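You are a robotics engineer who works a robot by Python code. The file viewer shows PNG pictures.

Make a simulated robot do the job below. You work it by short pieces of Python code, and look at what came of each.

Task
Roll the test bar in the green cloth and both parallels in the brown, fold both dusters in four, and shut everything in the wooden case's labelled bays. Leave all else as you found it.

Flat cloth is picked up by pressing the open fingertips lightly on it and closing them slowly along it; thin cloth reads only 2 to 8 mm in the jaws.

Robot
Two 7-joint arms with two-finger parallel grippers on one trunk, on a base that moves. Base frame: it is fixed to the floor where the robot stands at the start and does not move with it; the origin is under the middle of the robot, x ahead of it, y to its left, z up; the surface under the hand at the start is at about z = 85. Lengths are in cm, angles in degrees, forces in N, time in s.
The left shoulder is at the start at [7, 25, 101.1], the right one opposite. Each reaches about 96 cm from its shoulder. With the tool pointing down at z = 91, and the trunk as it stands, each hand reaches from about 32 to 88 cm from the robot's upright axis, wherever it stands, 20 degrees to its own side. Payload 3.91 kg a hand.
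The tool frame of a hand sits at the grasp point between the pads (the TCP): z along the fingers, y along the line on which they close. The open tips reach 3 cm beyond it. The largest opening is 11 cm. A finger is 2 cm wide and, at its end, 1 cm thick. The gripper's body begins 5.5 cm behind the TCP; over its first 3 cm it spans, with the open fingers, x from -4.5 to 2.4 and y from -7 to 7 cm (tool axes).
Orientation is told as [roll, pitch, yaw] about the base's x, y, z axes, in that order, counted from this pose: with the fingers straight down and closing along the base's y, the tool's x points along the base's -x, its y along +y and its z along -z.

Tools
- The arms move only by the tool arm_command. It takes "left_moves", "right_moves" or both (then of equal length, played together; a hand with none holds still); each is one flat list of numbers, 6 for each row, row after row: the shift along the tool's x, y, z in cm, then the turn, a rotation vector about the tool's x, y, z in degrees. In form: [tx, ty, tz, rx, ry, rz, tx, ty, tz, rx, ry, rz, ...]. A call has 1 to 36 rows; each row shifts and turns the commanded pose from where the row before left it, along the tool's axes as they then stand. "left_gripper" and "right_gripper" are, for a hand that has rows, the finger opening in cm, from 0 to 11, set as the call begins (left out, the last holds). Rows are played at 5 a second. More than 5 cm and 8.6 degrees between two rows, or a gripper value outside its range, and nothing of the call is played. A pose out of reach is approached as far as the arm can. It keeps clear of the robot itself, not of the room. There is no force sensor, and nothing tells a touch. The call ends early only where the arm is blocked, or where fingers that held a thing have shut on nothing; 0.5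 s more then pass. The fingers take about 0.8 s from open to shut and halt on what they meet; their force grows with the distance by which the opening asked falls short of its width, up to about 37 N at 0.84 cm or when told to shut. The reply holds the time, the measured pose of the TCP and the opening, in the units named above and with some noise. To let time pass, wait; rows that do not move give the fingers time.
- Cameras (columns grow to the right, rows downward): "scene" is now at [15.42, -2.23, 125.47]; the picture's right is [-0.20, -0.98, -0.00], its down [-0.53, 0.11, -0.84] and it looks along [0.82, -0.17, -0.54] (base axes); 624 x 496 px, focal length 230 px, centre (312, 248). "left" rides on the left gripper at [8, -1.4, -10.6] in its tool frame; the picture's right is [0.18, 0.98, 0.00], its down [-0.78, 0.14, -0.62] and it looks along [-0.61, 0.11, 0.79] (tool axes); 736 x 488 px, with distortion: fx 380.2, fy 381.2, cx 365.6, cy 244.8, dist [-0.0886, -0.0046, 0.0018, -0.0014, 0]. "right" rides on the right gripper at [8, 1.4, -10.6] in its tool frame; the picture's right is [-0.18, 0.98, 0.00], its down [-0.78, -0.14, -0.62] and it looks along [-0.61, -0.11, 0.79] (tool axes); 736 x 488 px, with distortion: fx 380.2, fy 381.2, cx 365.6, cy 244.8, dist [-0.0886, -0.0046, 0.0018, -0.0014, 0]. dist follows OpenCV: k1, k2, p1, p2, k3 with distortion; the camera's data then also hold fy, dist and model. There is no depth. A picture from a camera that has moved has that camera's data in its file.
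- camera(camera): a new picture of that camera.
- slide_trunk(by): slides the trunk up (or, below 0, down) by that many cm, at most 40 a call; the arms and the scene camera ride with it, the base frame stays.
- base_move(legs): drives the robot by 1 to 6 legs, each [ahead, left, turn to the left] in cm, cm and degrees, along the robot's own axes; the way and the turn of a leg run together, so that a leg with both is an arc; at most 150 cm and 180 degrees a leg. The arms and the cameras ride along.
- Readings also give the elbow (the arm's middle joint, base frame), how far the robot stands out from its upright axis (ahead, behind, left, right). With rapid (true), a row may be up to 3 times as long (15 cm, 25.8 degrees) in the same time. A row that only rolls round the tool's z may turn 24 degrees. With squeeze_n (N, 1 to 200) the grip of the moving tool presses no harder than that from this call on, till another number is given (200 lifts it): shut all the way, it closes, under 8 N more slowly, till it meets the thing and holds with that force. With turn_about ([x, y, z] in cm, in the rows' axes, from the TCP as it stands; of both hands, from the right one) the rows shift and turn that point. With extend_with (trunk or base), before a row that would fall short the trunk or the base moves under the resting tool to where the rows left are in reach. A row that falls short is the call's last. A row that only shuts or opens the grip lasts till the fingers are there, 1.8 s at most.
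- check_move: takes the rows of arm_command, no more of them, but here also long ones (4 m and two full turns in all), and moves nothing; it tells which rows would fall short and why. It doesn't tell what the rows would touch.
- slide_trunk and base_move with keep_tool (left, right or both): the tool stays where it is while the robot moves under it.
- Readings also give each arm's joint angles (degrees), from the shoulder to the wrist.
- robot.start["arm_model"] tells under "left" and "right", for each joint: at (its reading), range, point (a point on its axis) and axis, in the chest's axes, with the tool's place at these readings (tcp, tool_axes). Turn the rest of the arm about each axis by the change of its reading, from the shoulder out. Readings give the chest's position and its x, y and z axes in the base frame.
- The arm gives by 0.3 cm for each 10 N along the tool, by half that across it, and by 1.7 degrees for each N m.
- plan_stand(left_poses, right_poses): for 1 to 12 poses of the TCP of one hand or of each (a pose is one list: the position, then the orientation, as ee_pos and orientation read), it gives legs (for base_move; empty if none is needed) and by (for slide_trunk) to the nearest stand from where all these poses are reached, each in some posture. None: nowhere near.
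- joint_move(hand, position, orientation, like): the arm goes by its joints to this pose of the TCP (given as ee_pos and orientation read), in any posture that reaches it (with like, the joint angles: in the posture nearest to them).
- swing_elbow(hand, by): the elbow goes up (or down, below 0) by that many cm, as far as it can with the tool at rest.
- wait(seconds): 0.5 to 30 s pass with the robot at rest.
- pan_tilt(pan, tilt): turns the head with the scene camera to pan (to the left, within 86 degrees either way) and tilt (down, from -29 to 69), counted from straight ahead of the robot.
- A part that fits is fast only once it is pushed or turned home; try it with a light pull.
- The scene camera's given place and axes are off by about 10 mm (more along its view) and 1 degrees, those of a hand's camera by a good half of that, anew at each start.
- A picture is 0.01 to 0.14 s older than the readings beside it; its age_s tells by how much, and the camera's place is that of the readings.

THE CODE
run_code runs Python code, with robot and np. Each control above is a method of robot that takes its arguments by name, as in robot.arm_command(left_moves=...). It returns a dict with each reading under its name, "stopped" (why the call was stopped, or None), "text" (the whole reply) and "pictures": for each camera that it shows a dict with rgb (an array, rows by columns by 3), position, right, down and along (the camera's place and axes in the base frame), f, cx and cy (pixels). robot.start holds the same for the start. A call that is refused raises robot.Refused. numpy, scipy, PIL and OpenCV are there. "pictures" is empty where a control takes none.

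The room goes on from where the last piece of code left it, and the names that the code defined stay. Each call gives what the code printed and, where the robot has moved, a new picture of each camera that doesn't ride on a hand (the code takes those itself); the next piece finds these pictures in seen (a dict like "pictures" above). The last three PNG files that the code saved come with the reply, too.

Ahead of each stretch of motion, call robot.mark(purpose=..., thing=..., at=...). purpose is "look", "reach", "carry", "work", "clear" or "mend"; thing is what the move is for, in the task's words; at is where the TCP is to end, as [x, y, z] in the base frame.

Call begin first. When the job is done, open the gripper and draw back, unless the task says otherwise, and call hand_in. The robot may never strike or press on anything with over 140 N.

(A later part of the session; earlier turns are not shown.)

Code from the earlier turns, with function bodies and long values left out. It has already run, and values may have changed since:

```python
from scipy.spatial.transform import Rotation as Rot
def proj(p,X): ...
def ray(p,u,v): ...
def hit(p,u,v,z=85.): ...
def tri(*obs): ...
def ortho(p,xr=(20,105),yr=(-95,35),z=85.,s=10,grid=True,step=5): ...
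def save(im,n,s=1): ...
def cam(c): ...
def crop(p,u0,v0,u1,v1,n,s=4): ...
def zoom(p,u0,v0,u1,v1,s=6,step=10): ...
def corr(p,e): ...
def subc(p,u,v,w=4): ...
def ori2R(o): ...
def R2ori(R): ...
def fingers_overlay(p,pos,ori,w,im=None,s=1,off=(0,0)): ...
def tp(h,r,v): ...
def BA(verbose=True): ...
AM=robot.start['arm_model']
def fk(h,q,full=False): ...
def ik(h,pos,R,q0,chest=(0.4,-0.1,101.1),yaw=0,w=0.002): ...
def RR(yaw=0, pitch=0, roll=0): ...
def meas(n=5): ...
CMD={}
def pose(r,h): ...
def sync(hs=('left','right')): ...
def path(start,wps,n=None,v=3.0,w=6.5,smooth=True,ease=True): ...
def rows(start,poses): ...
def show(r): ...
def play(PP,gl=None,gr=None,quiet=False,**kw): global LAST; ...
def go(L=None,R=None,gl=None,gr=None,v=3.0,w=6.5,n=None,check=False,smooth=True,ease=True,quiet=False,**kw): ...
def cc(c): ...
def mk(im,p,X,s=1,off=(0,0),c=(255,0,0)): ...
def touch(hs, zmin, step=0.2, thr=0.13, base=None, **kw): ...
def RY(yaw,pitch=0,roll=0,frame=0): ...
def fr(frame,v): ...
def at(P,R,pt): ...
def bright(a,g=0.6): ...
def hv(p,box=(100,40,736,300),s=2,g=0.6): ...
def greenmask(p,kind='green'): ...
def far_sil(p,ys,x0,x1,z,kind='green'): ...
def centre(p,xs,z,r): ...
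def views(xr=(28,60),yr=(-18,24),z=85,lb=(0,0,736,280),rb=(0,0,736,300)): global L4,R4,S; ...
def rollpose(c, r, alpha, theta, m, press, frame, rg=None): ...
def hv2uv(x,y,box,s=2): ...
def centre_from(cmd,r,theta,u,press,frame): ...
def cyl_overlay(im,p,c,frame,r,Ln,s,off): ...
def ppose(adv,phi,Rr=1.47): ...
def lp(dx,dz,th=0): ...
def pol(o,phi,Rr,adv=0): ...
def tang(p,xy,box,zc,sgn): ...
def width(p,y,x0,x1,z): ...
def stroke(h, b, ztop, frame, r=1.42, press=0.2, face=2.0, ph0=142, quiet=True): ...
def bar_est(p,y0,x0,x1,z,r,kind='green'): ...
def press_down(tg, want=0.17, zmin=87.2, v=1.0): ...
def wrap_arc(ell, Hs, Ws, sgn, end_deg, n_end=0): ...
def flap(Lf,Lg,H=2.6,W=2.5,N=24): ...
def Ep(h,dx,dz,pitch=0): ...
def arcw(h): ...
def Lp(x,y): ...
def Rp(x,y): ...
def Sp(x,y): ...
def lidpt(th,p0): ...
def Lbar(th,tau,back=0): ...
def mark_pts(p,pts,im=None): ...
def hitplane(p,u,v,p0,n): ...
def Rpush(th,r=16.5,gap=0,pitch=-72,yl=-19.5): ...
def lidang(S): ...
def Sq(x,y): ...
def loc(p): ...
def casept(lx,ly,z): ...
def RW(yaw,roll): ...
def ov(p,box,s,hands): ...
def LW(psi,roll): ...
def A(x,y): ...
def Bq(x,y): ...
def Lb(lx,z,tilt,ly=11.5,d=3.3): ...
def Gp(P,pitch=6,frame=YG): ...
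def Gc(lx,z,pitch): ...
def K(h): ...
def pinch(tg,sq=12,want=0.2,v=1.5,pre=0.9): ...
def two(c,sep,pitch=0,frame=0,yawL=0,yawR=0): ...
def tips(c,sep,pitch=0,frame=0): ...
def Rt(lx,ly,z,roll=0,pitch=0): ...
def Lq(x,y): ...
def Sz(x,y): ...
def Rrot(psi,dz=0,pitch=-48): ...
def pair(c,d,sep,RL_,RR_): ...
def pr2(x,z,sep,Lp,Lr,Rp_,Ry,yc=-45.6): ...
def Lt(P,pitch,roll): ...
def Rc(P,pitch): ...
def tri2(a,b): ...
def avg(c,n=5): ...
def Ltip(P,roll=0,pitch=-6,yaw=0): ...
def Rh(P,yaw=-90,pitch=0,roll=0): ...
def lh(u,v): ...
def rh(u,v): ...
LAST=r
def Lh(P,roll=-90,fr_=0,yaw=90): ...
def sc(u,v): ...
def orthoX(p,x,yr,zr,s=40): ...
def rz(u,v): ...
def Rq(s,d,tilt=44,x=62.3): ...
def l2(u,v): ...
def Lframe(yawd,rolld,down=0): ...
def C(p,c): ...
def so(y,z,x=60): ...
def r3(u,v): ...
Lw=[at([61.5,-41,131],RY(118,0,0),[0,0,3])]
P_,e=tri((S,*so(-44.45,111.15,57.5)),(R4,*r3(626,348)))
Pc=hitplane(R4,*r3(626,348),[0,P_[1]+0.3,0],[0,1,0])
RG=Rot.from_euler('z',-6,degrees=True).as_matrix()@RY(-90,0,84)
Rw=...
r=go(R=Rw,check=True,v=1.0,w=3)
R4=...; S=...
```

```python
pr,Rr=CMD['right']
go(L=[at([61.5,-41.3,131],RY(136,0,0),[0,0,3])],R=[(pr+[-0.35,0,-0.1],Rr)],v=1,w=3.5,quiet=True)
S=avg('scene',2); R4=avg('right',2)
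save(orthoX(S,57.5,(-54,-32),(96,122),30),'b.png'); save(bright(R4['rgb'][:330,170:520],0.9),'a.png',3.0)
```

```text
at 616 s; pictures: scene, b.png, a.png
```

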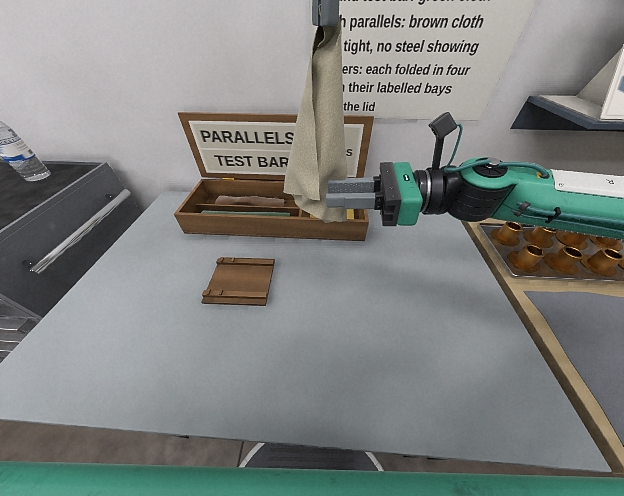

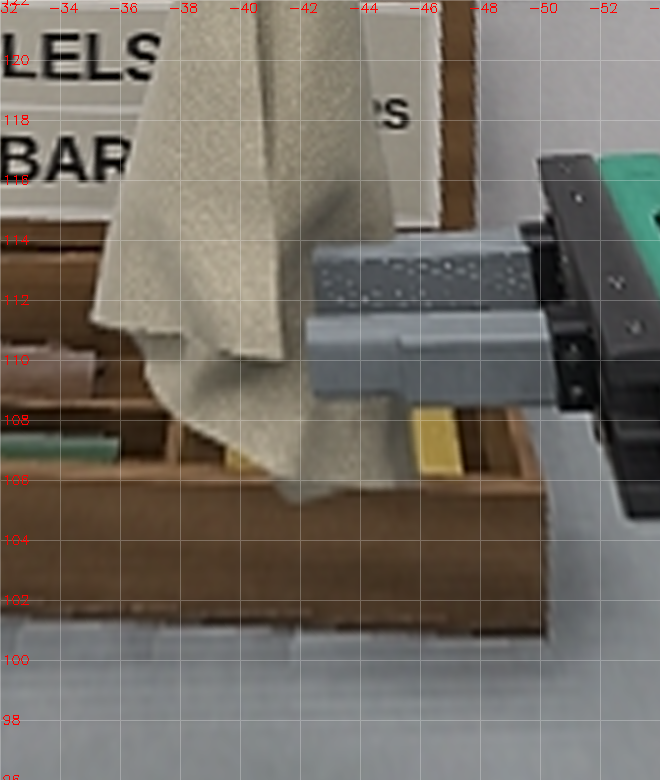

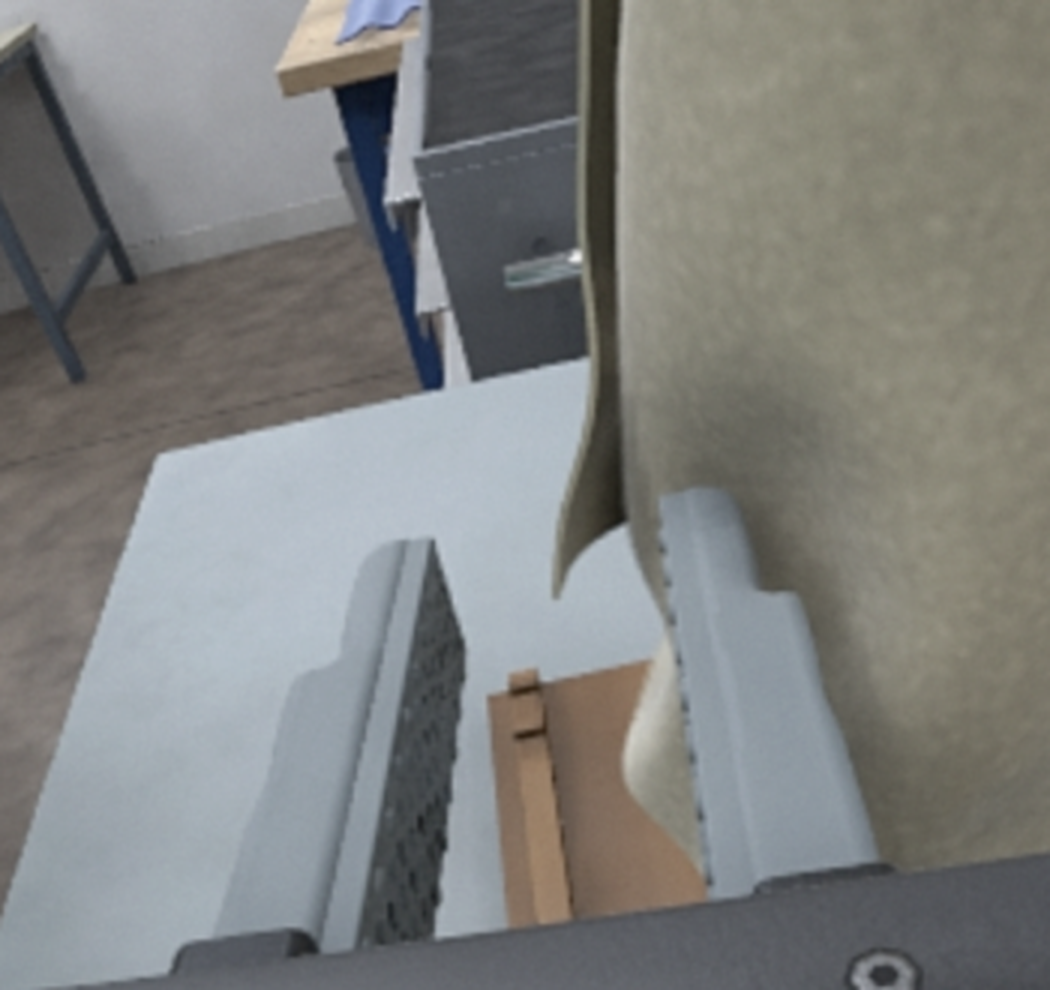

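```python
pr,Rr=CMD['right']
go(R=[(pr+[0,0,2.6],Rr)],n=2,quiet=True)
go(R=[(pr+[0,0,-0.4],Rr)],n=2,quiet=True)
S=avg('scene',2); R4=avg('right',2)
save(orthoX(S,57.5,(-54,-32),(96,122),30),'b.png'); save(bright(R4['rgb'][:330,170:520],0.9),'a.png',3.0)
```

```text
at 618 s; pictures: scene, b.png, a.png
```

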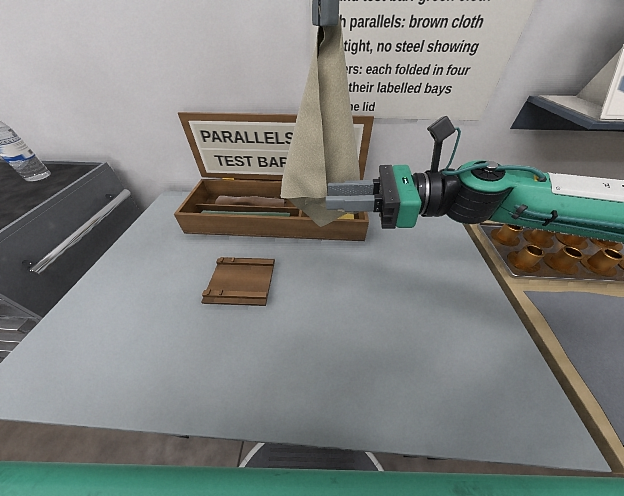

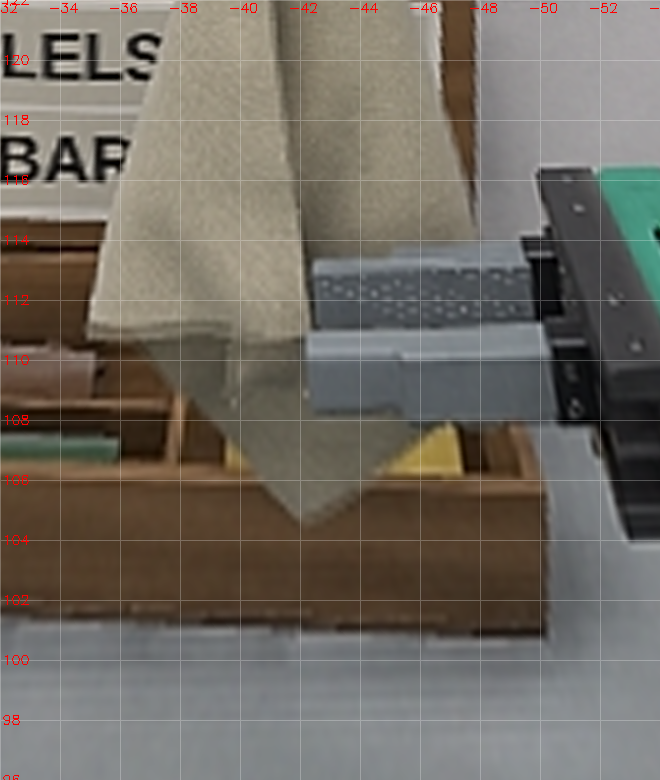

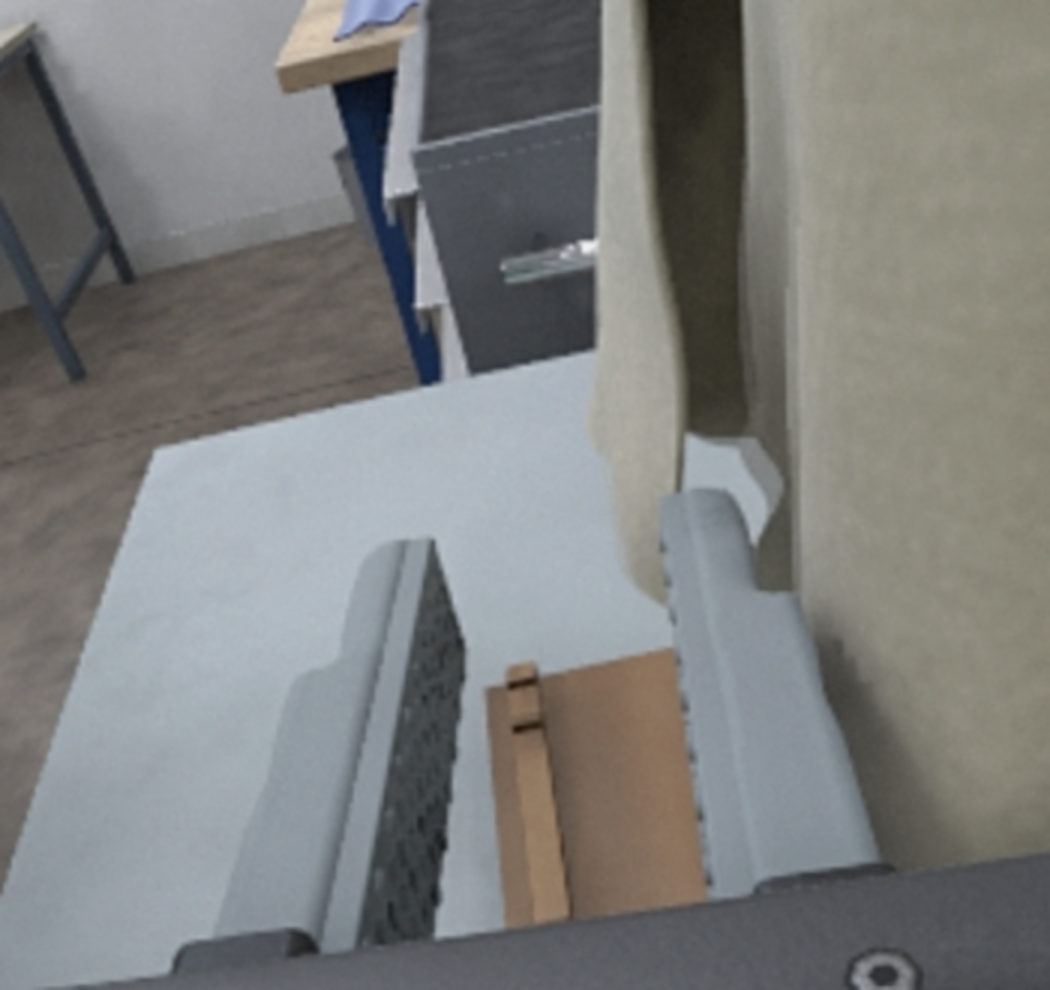

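```python
pr,Rr=CMD['right']
go(L=[at([61.3,-41.3,131],RY(118,0,0),[0,0,3])],R=[(pr+[0.1,-0.5,0.7],Rr),(pr+[0.1,0,0],Rr)],gr=4.8,n=4,quiet=True)
S=avg('scene',2); R4=avg('right',2)
save(orthoX(S,57.5,(-54,-32),(96,122),30),'b.png'); save(bright(R4['rgb'][:330,170:520],0.9),'a.png',3.0)
```

```text
at 623 s; pictures: scene, b.png, a.png
```

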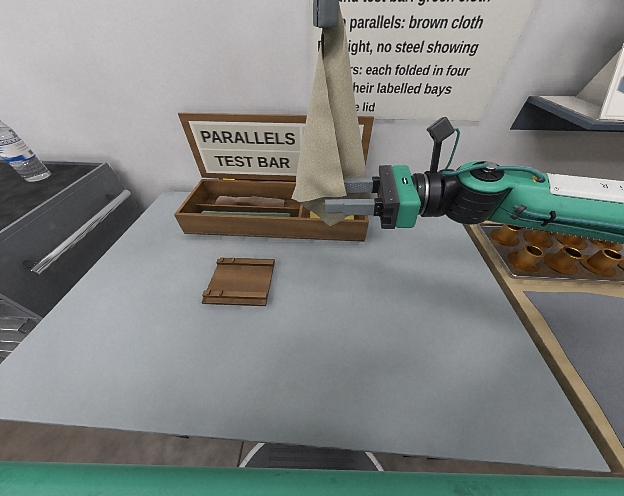

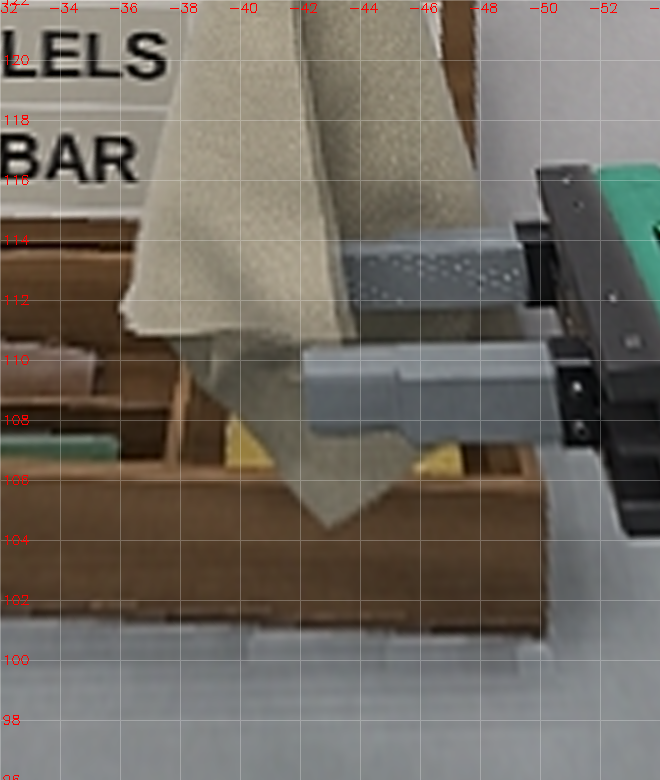

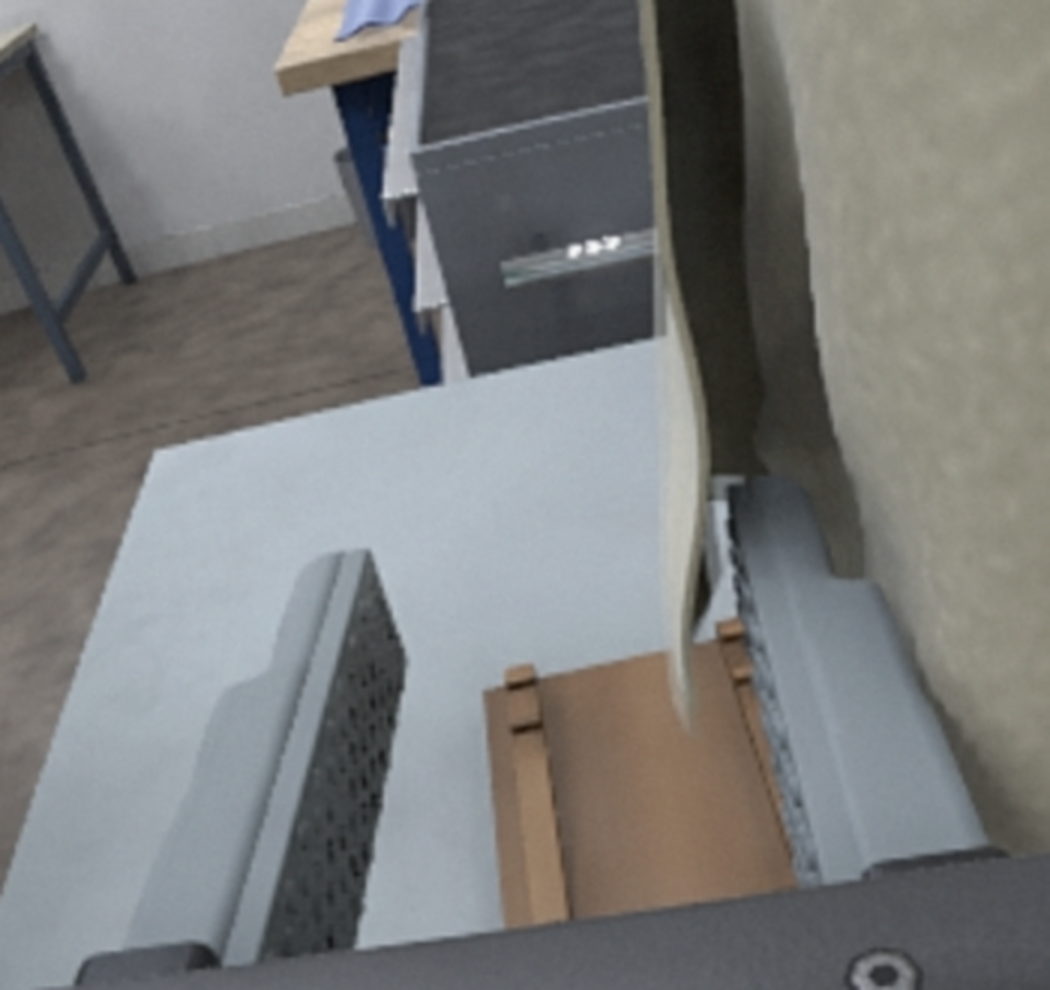

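```python
pr,Rr=CMD['right']
go(R=[(pr+[0.7,0.4,-0.15],Rr)],gr=0,n=4,squeeze_n=14,quiet=True); print(LAST['right_width'],LAST['left_width'])
S=avg('scene',2); R4=avg('right',2)
save(orthoX(S,57.5,(-54,-32),(96,122),30),'b.png'); save(bright(R4['rgb'][:330,170:520],0.9),'a.png',2.4)
```

```text
3.0 0.2
at 628 s; pictures: scene, b.png, a.png
```

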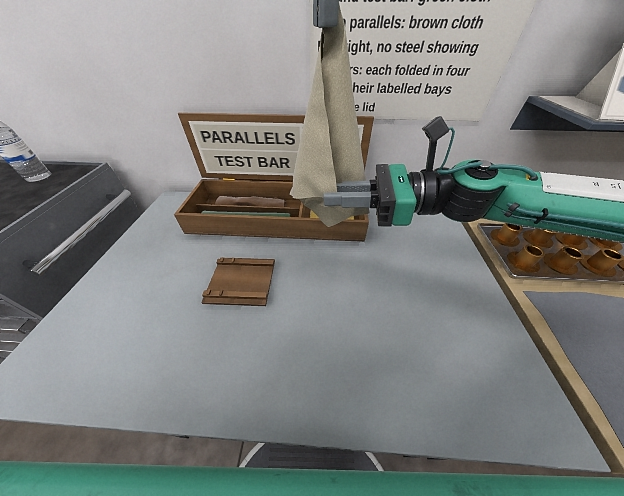

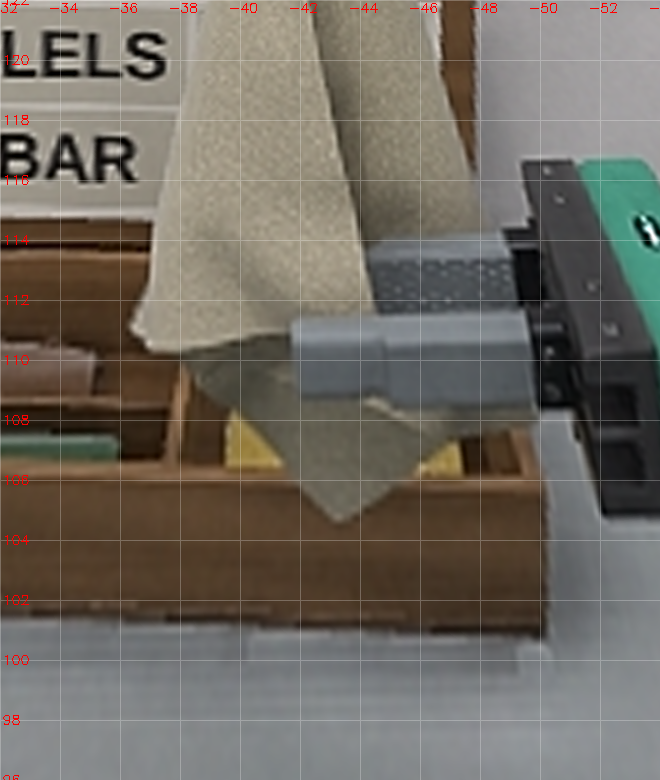

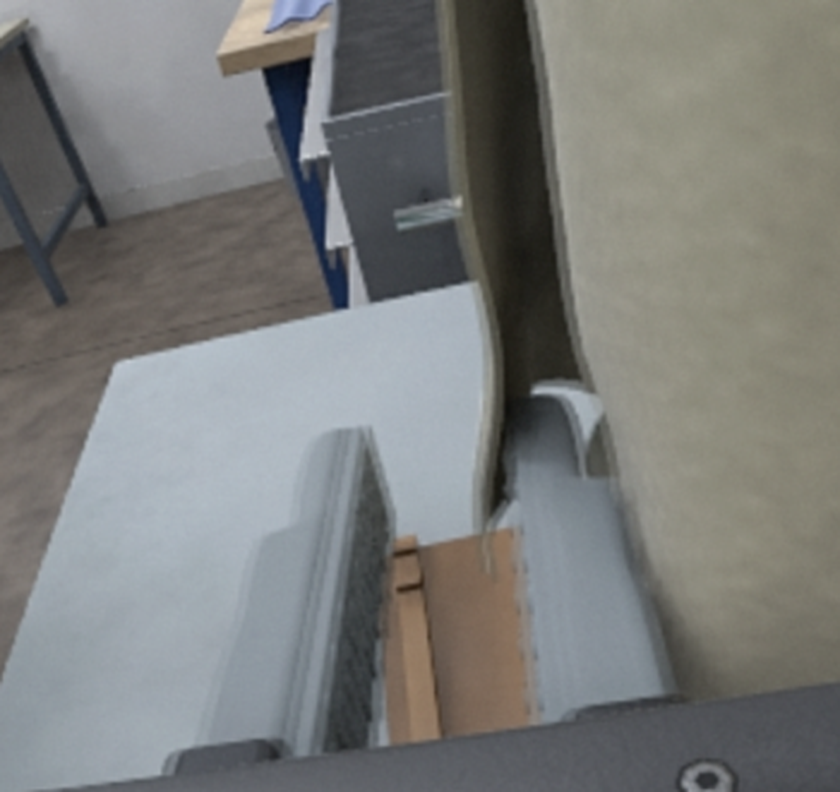

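```python
go(R=[],gr=0,n=1,quiet=True); print(LAST['right_width'],LAST['left_width'])
S=avg('scene',2); R4=avg('right',2)
save(orthoX(S,57.5,(-54,-32),(96,122),24),'b.png'); save(bright(R4['rgb'][:330,170:520],0.9),'a.png',2.0)
ch=LAST['chest position']
for nm,h,poses in (('R','right',[([50,-50,116],RY(-135,0,35)),([45.5,-53,117],RY(-180,0,0)),([45.5,-40,102],RY(-180)),([45.5,-53.5,89.5],RY(-180)),([47,-44,102],RY(-165)),([47,-57,89.5],RY(-165))]),
                   ('L','left',[([66,-47,126],RY(220)),([70.5,-53,117],RY(295)),([70.5,-40,102],RY(295)),([70.5,-53.5,89.5],RY(295))])):
    q=np.array(LAST[h+'_joint angles'])
    for P,Rr in poses:
        q,e,pts=ik(h,np.array(P,float),Rr,q,chest=ch); print(nm,P,np.round(q),round(e,2),np.round(pts[3]))
print(AM['right']['range'])
```

```text
0.2 0.2
R [50, -50, 116] [ 166.   35. -144.  125.   -9.   45.  -12.] 0.0 [ 27. -87. 143.]
R [45.5, -53, 117] [ 169.   27. -134.  124.  -28.   70.   56.] 0.0 [ 25. -82. 147.]
R [45.5, -40, 102] [ 155.    1. -130.  125.  -29.   43.   69.] 0.0 [ 35. -64. 147.]
R [45.5, -53.5, 89.5] [ 138.   15. -146.  139.  -75.   33.   92.] 0.0 [ 44. -74. 139.]
R [47, -44, 102] [ 141.   17. -122.  127.  -52.   56.   69.] 0.0 [ 42. -75. 141.]
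R [47, -57, 89.5] [ 133.   29. -143.  138.  -81.   45.   73.] 0.0 [ 44. -83. 135.]
L [66, -47, 126] [ 146.   -5. -130.   64.  -22.   90.   87.] 0.0 [ 40. -20. 143.]
L [70.5, -53, 117] [ 141.  -20. -146.   55.   -8.   82.  154.] 0.0 [ 42. -30. 139.]
L [70.5, -40, 102] [ 136.   -4. -146.   84.  -24.   58.  156.] 0.0 [ 46. -19. 139.]
L [70.5, -53.5, 89.5] [ 120.  -21. -146.   69.  -24.   54.  164.] 0.0 [ 50. -30. 129.]
[[-66.0, 170.0], [-23.0, 147.0], [-147.0, 147.0], [2.0, 144.0], [-164.0, 164.0], [-115.0, 115.0], [-172.0, 172.0]]
at 630 s; pictures: scene, b.png, a.png
```

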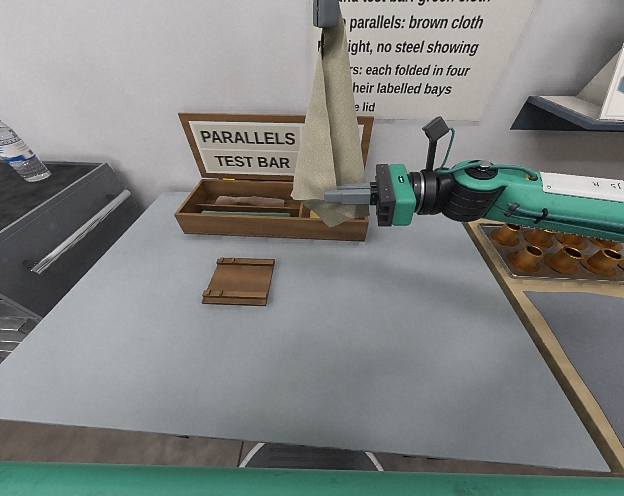

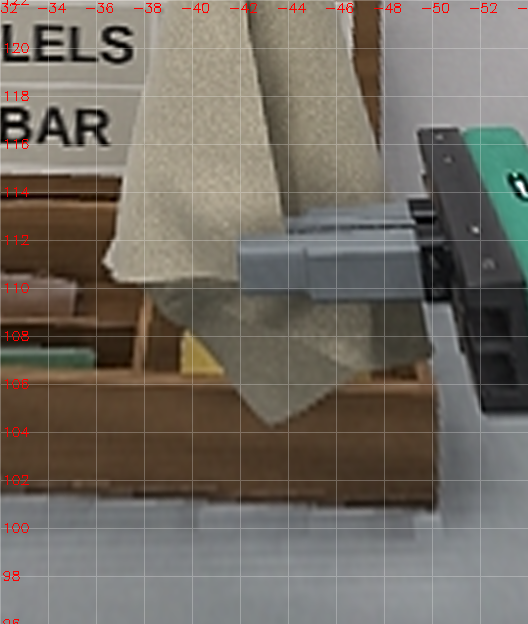

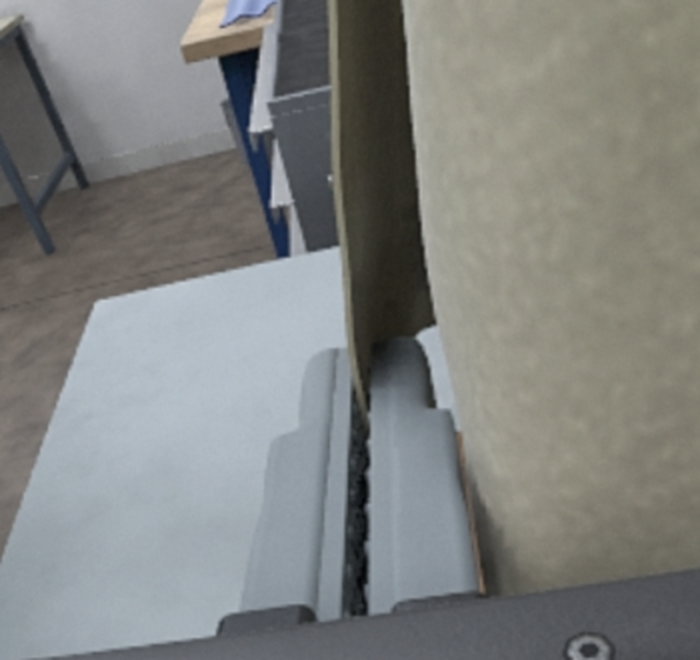

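```python
AZ=15; U_=np.array([np.cos(np.radians(AZ)),np.sin(np.radians(AZ)),0]); N_=np.array([-U_[1],U_[0],0]); M_=np.array([58.5,-50,0])
def RzR(psi,tilt): return Rot.from_euler('z',psi,degrees=True).as_matrix()@RY(-90,0,tilt)
def tipw(P,Rr): return at(np.array(P,float),Rr,[0,0,3])
robot.mark(purpose='mend',thing='cream duster',at=list(M_+12*U_+[0,0,118]))
Lw=[tipw([62.5,-41.5,130],RY(163)),tipw([65,-43,127],RY(208)),tipw([68,-45.3,122],RY(253)),tipw(M_+11.8*U_+[0,0,116],RY(296))]
Rw=[tipw([56,-45,111.5],RzR(-12,62)),tipw([53,-49,112.5],RzR(-28,38)),tipw([50,-52,114],RzR(-50,16)),tipw(M_-10.8*U_+[0,0,116],RzR(-75,0))]
print([round(np.linalg.norm((a[0]+a[1][:,2]*3)-(b[0]+b[1][:,2]*3)),1) for a,b in zip(Lw,Rw)])
r=go(L=Lw,R=Rw,check=True,v=2.4,w=7)
```

```text
[np.float64(19.9), np.float64(19.8), np.float64(20.8), np.float64(22.6)]
31 rows; every row is in reach
at 630 s; pictures: scene
```

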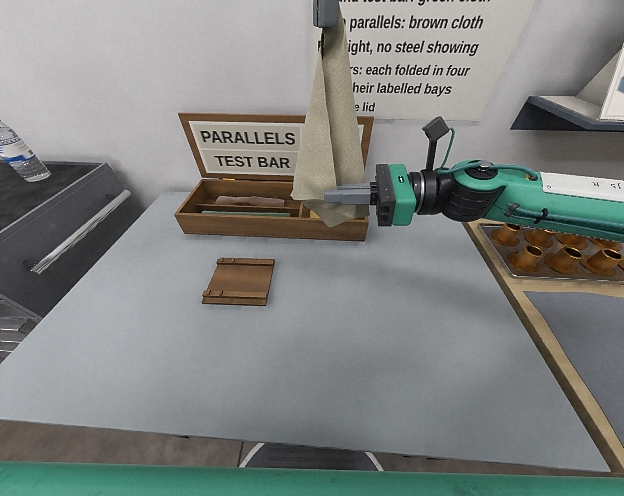

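```python
go(L=Lw,R=Rw,v=2.4,w=7,quiet=True); print(LAST['text'][:520])
S=avg('scene',2); R4=avg('right',2); L4=avg('left',2)
save(np.vstack([L4['rgb'][:400],R4['rgb'][:400]]),'a.png',1.4); save(S['rgb'][60:330,230:470],'b.png',4)
```

```text
time: 636.3
left_ee_pos: [69.95, -46.96, 119.06]
left_orientation: [0.1, 0.0, -64.0]
left_width: 0.2
left_joint angles: [141.0, -6.5, -133.3, 65.2, -23.8, 82.6, 161.2]
left_elbow: [42.8, -21.19, 141.11]
right_ee_pos: [48.17, -52.94, 118.96]
right_orientation: [0.0, 0.1, -165.0]
right_width: 0.2
right_joint angles: [150.9, 35.9, -112.9, 118.8, -40.8, 84.5, 55.2]
right_elbow: [33.91, -87.2, 140.11]
left joints allow a turn about the tool's z of: [350.0, -20.0]
right joints allow a turn about the tool's z of: [130.0,
at 637 s; pictures: scene, a.png, b.png
```

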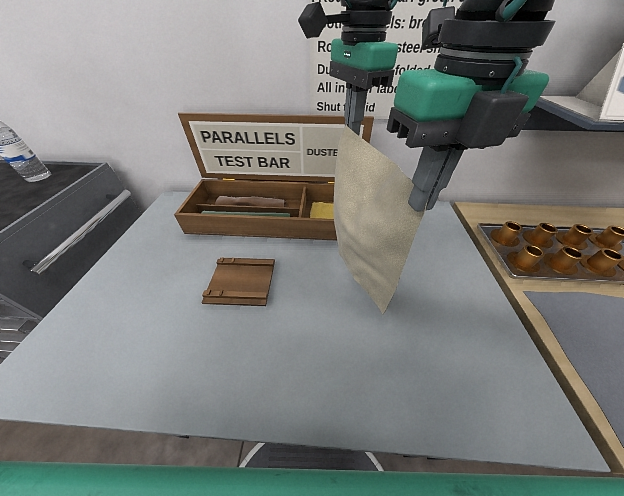

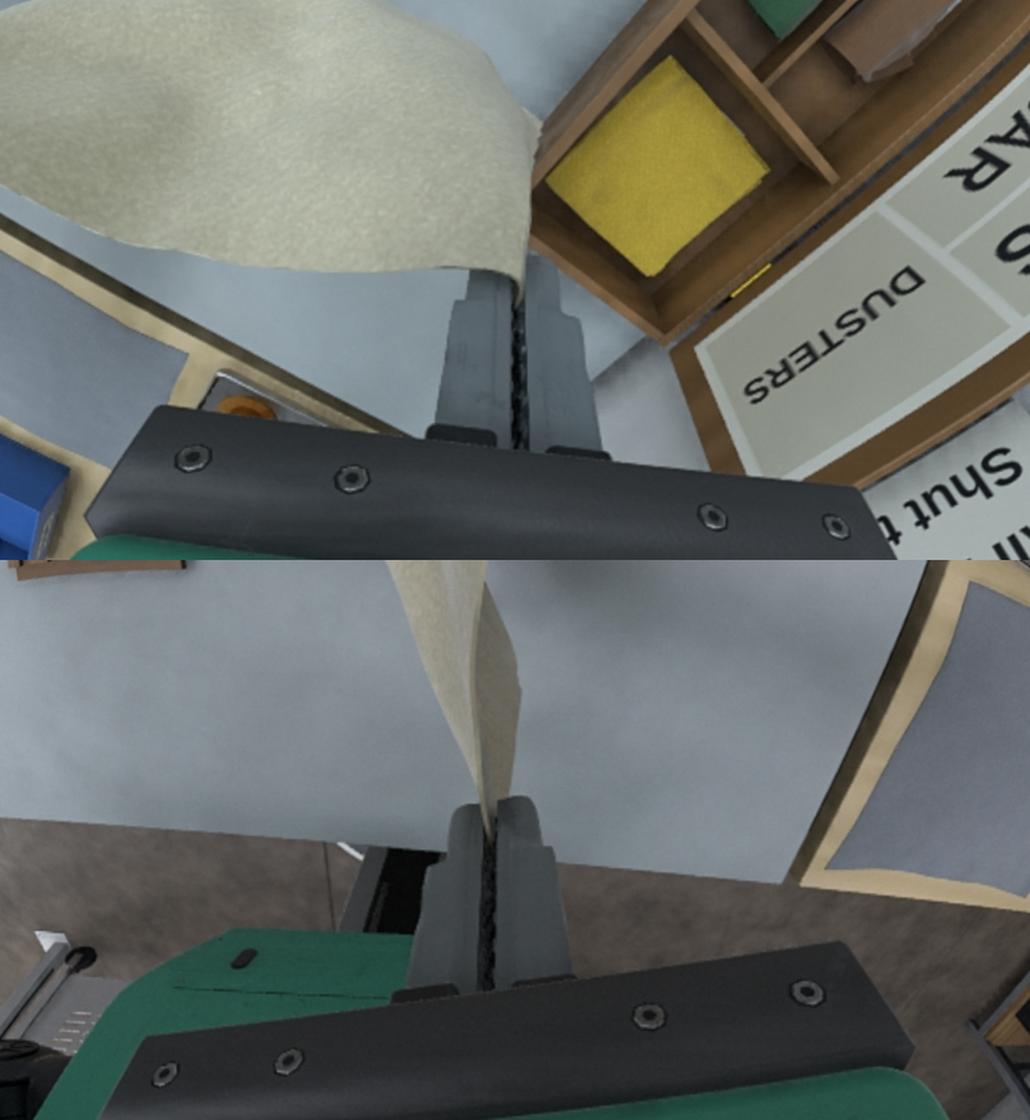

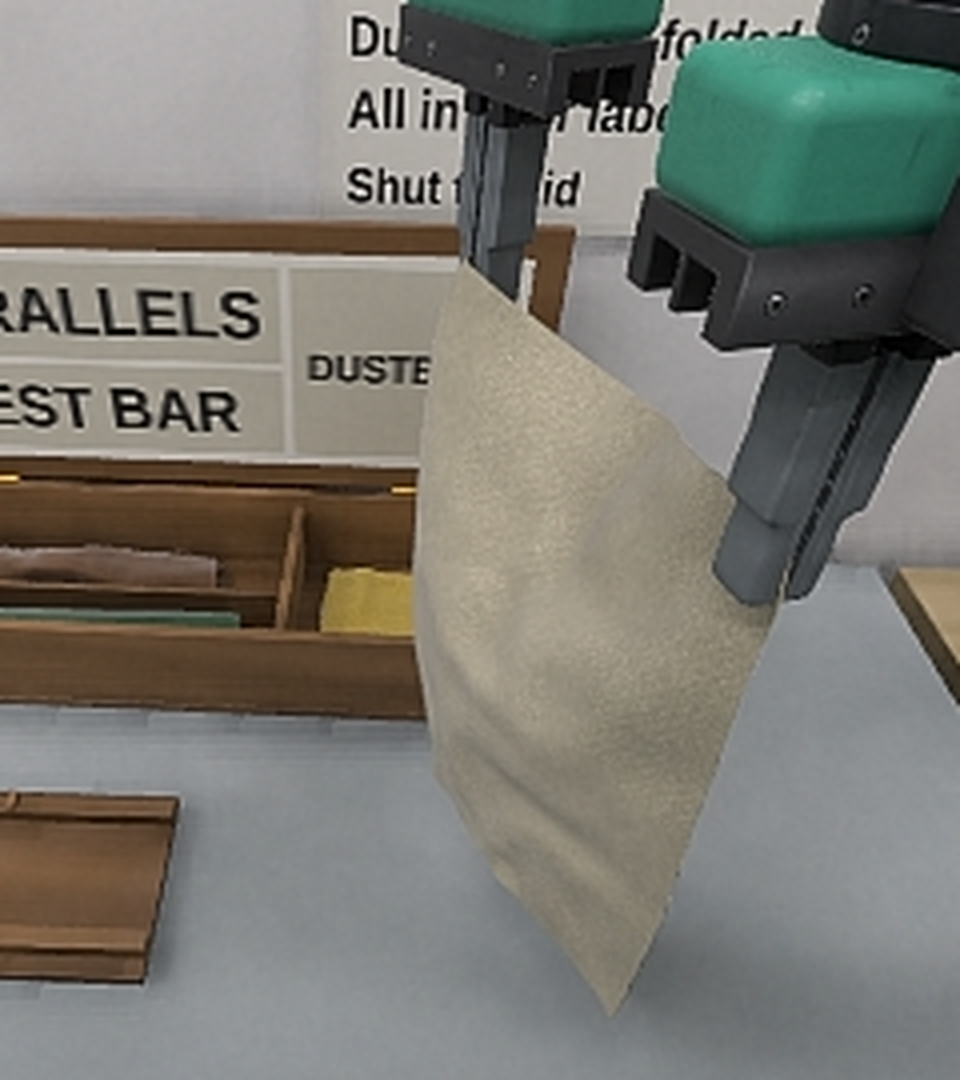

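```python
S=avg('scene',3); R4=avg('right',2); L4=avg('left',2)
save(np.vstack([bright(L4['rgb'][:260,:480],1.0),bright(R4['rgb'][:260,130:610],1.0)]),'a.png',2.2)
save(ortho(L4,(40,80),(-62,-36),z=91,s=24,step=2),'b.png')
for z in (89.5,90.5,91.5): print(z,np.round(hit(S,230+613/4,60+1015/4,z),1),np.round(hit(L4,541/1.4,125/1.4,z),1))
print(np.round(hit(S,230+437/4,60+775/4,90.5),1))
```

```text
89.5 [ 48.  -54.6  89.5] [ 73.5 -47.8  89.5]
90.5 [ 47.4 -54.3  90.5] [ 73.3 -47.6  90.5]
91.5 [ 46.9 -54.   91.5] [ 73.  -47.5  91.5]
[ 63.5 -46.6  90.5]
at 637 s; pictures: a.png, b.png
```

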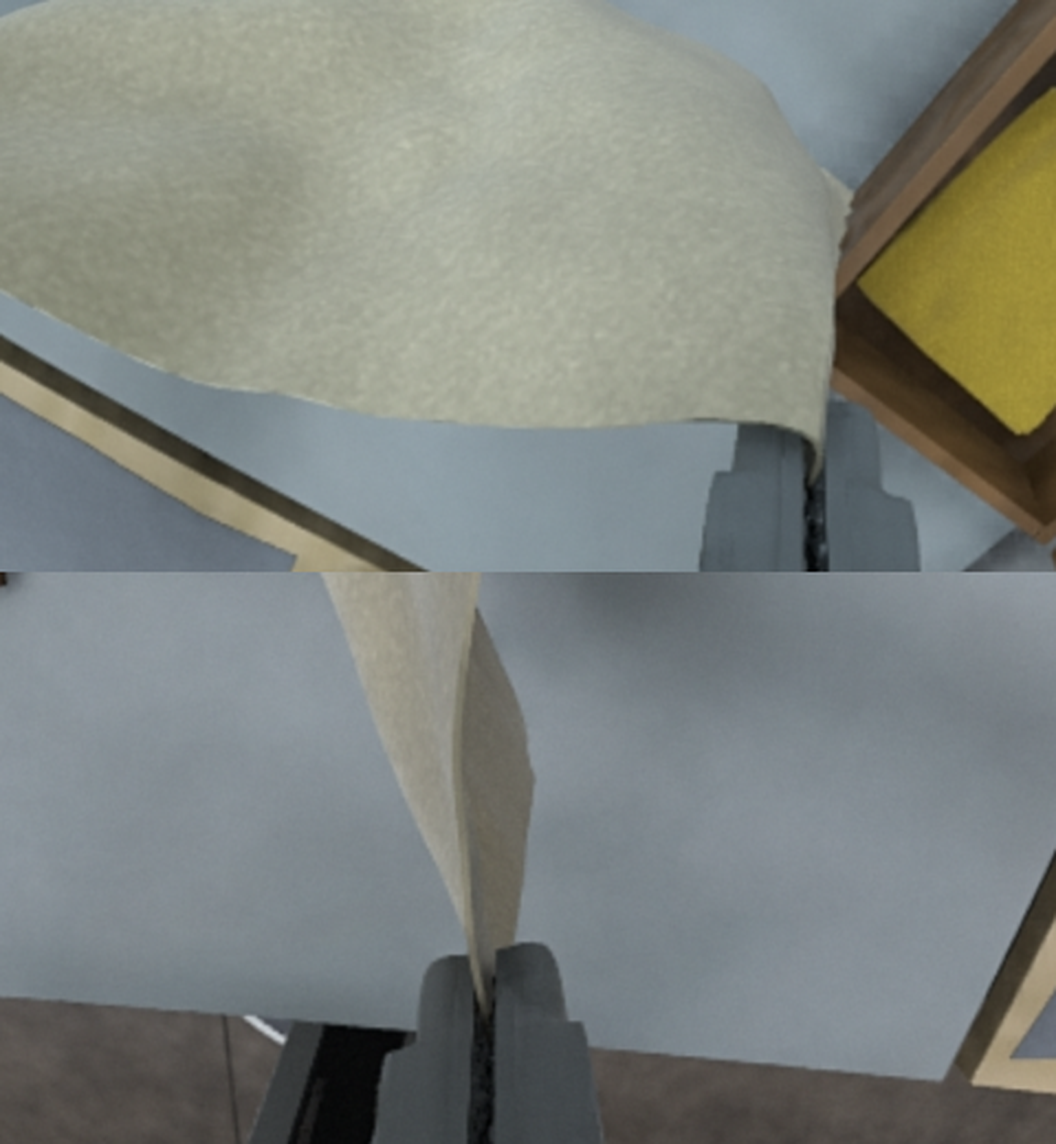

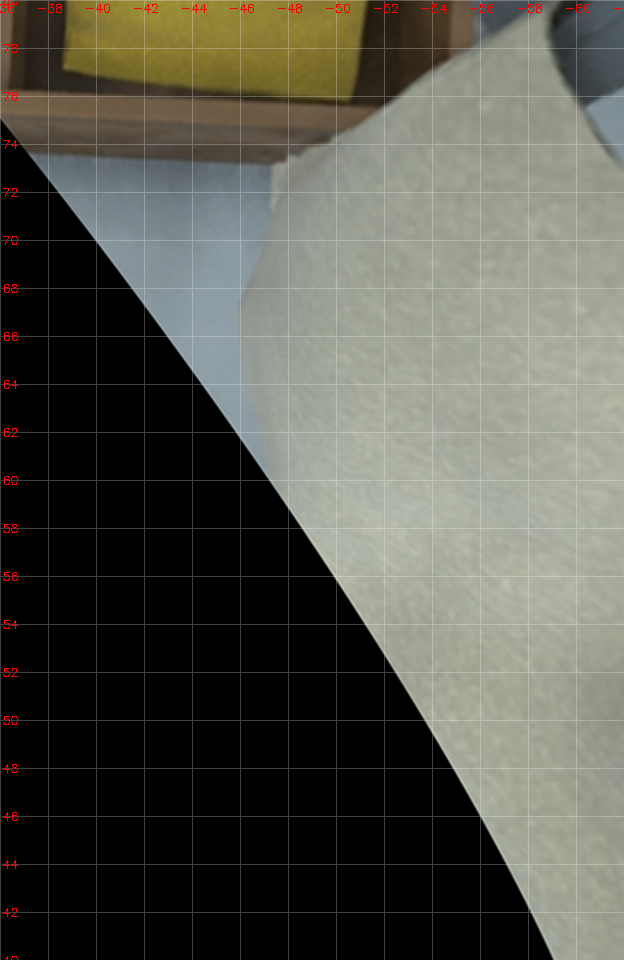

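```python
RLc=RY(296); RRc=RzR(-75,0)
def both(H,z,sep=23.4,dl=np.zeros(3),dr=np.zeros(3)):
    H=np.array([H[0],H[1],0.])
    return tipw(H+sep/2*U_+[0,0,z]+dl,RLc),tipw(H-sep/2*U_+[0,0,z+0.25]+dr,RRc)
H0=np.array([58.2,-53.2,0])
W_=[both([58.7,-53.4],112.5,23.0),both(H0+0.0*N_,109.6),both(H0+4*N_,106),both(H0+10*N_,100.5),both(H0+15.5*N_,95.5)]
Lw=[w_[0] for w_ in W_]; Rw=[w_[1] for w_ in W_]
robot.mark(purpose='work',thing='cream duster',at=list(Lw[-1][0]))
ext=[both(H0+9*N_,93.5),both(H0+4.5*N_,86.4)]
r=go(L=Lw+[e_[0] for e_ in ext],R=Rw+[e_[1] for e_ in ext],check=True,v=1.6)
if 'every row' in r['text']:
    go(L=Lw,R=Rw,v=1.5,quiet=True); print(LAST['text'][:420])
    S=avg('scene',3); R4=avg('right',2); L4=avg('left',2)
    save(np.vstack([L4['rgb'][:400],R4['rgb'][:400]]),'a.png',1.4); save(ortho(S,(36,78),(-64,-26),z=85.0,s=22,step=2),'b.png')
```

```text
34 rows; every row is in reach
time: 642.9
left_ee_pos: [65.51, -35.31, 98.61]
left_orientation: [-0.1, 0.0, -63.7]
left_width: 0.2
left_joint angles: [138.2, 4.0, -144.3, 99.9, -33.8, 50.7, 165.3]
left_elbow: [44.69, -13.58, 139.9]
right_ee_pos: [43.02, -41.43, 98.74]
right_orientation: [-0.1, 0.0, -165.0]
right_width: 0.2
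right_joint angles: [136.8, 11.7, -116.9, 131.1, -58.3, 52.8, 82.3]
right_elbow: [44.7, -71.6, 139.41]
left joints allow a tu
at 643 s; pictures: scene, a.png, b.png
```

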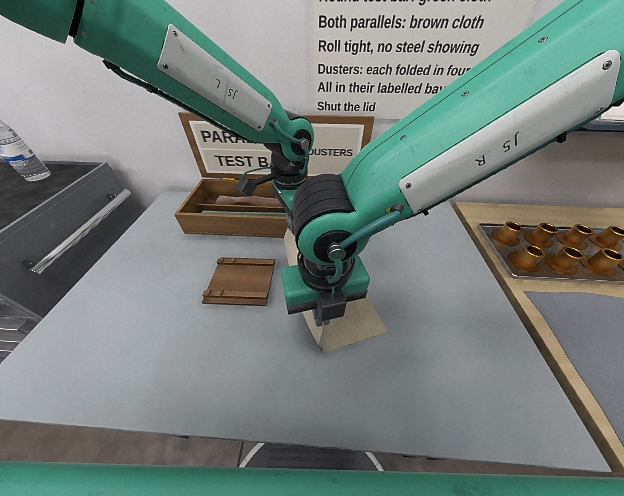

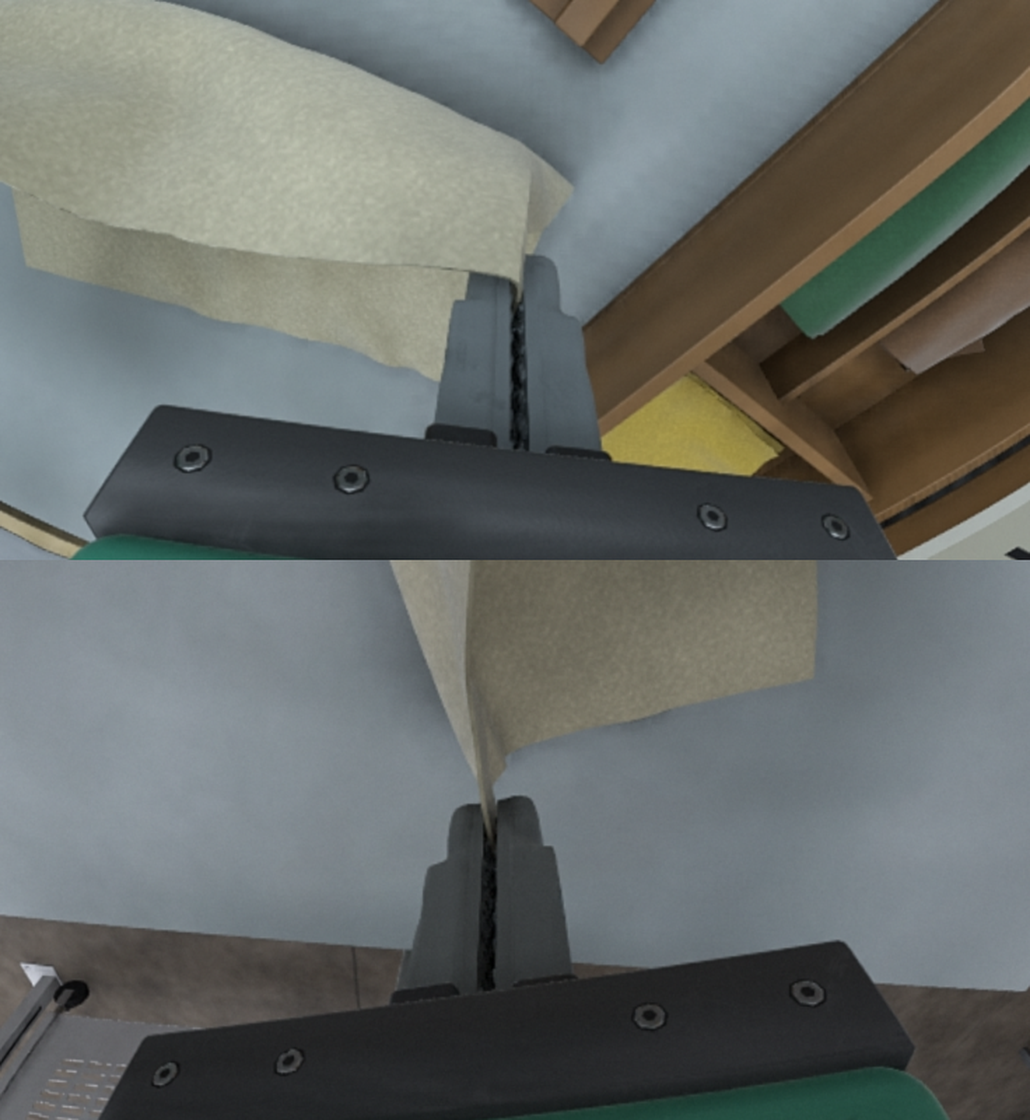

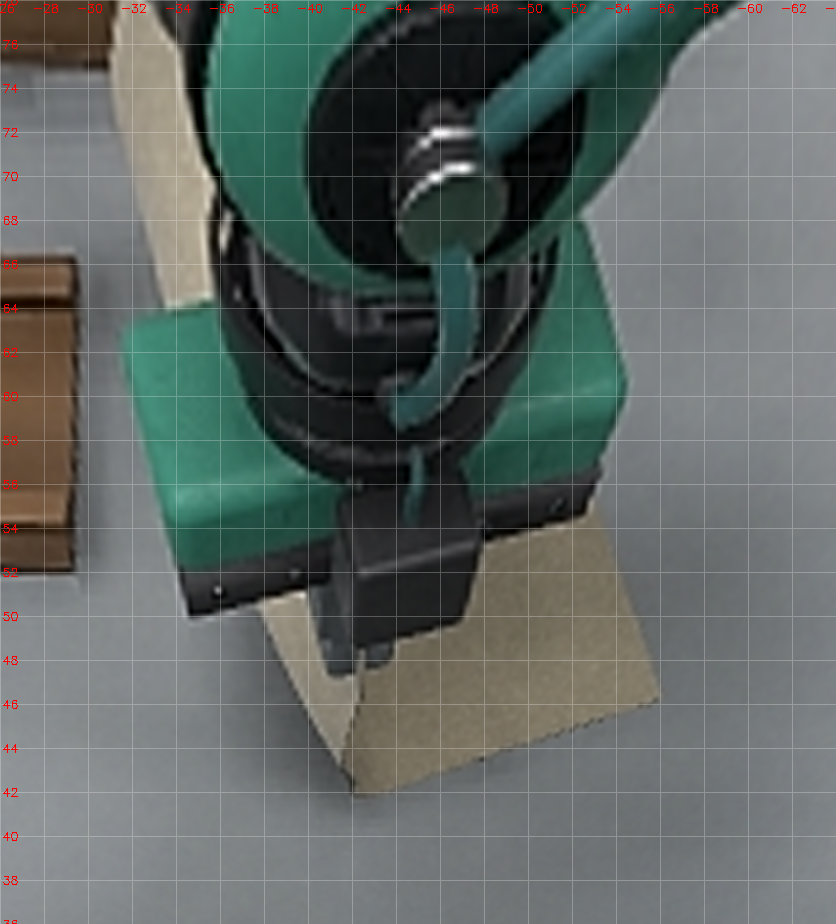

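```python
S=avg('scene',4); L4=avg('left',4); R4=avg('right',4)
save(S['rgb'],'s.png',2); save(bright(L4['rgb'],0.8),'l.png',1.5); save(bright(R4['rgb'],0.8),'r.png',1.5)
print(CMD['left'][0],CMD['right'][0])
```

```text
[ 65.48963697 -35.19996686  98.5       ] [ 42.88697263 -41.25633252  98.75      ]
at 643 s; pictures: s.png, l.png, r.png
```

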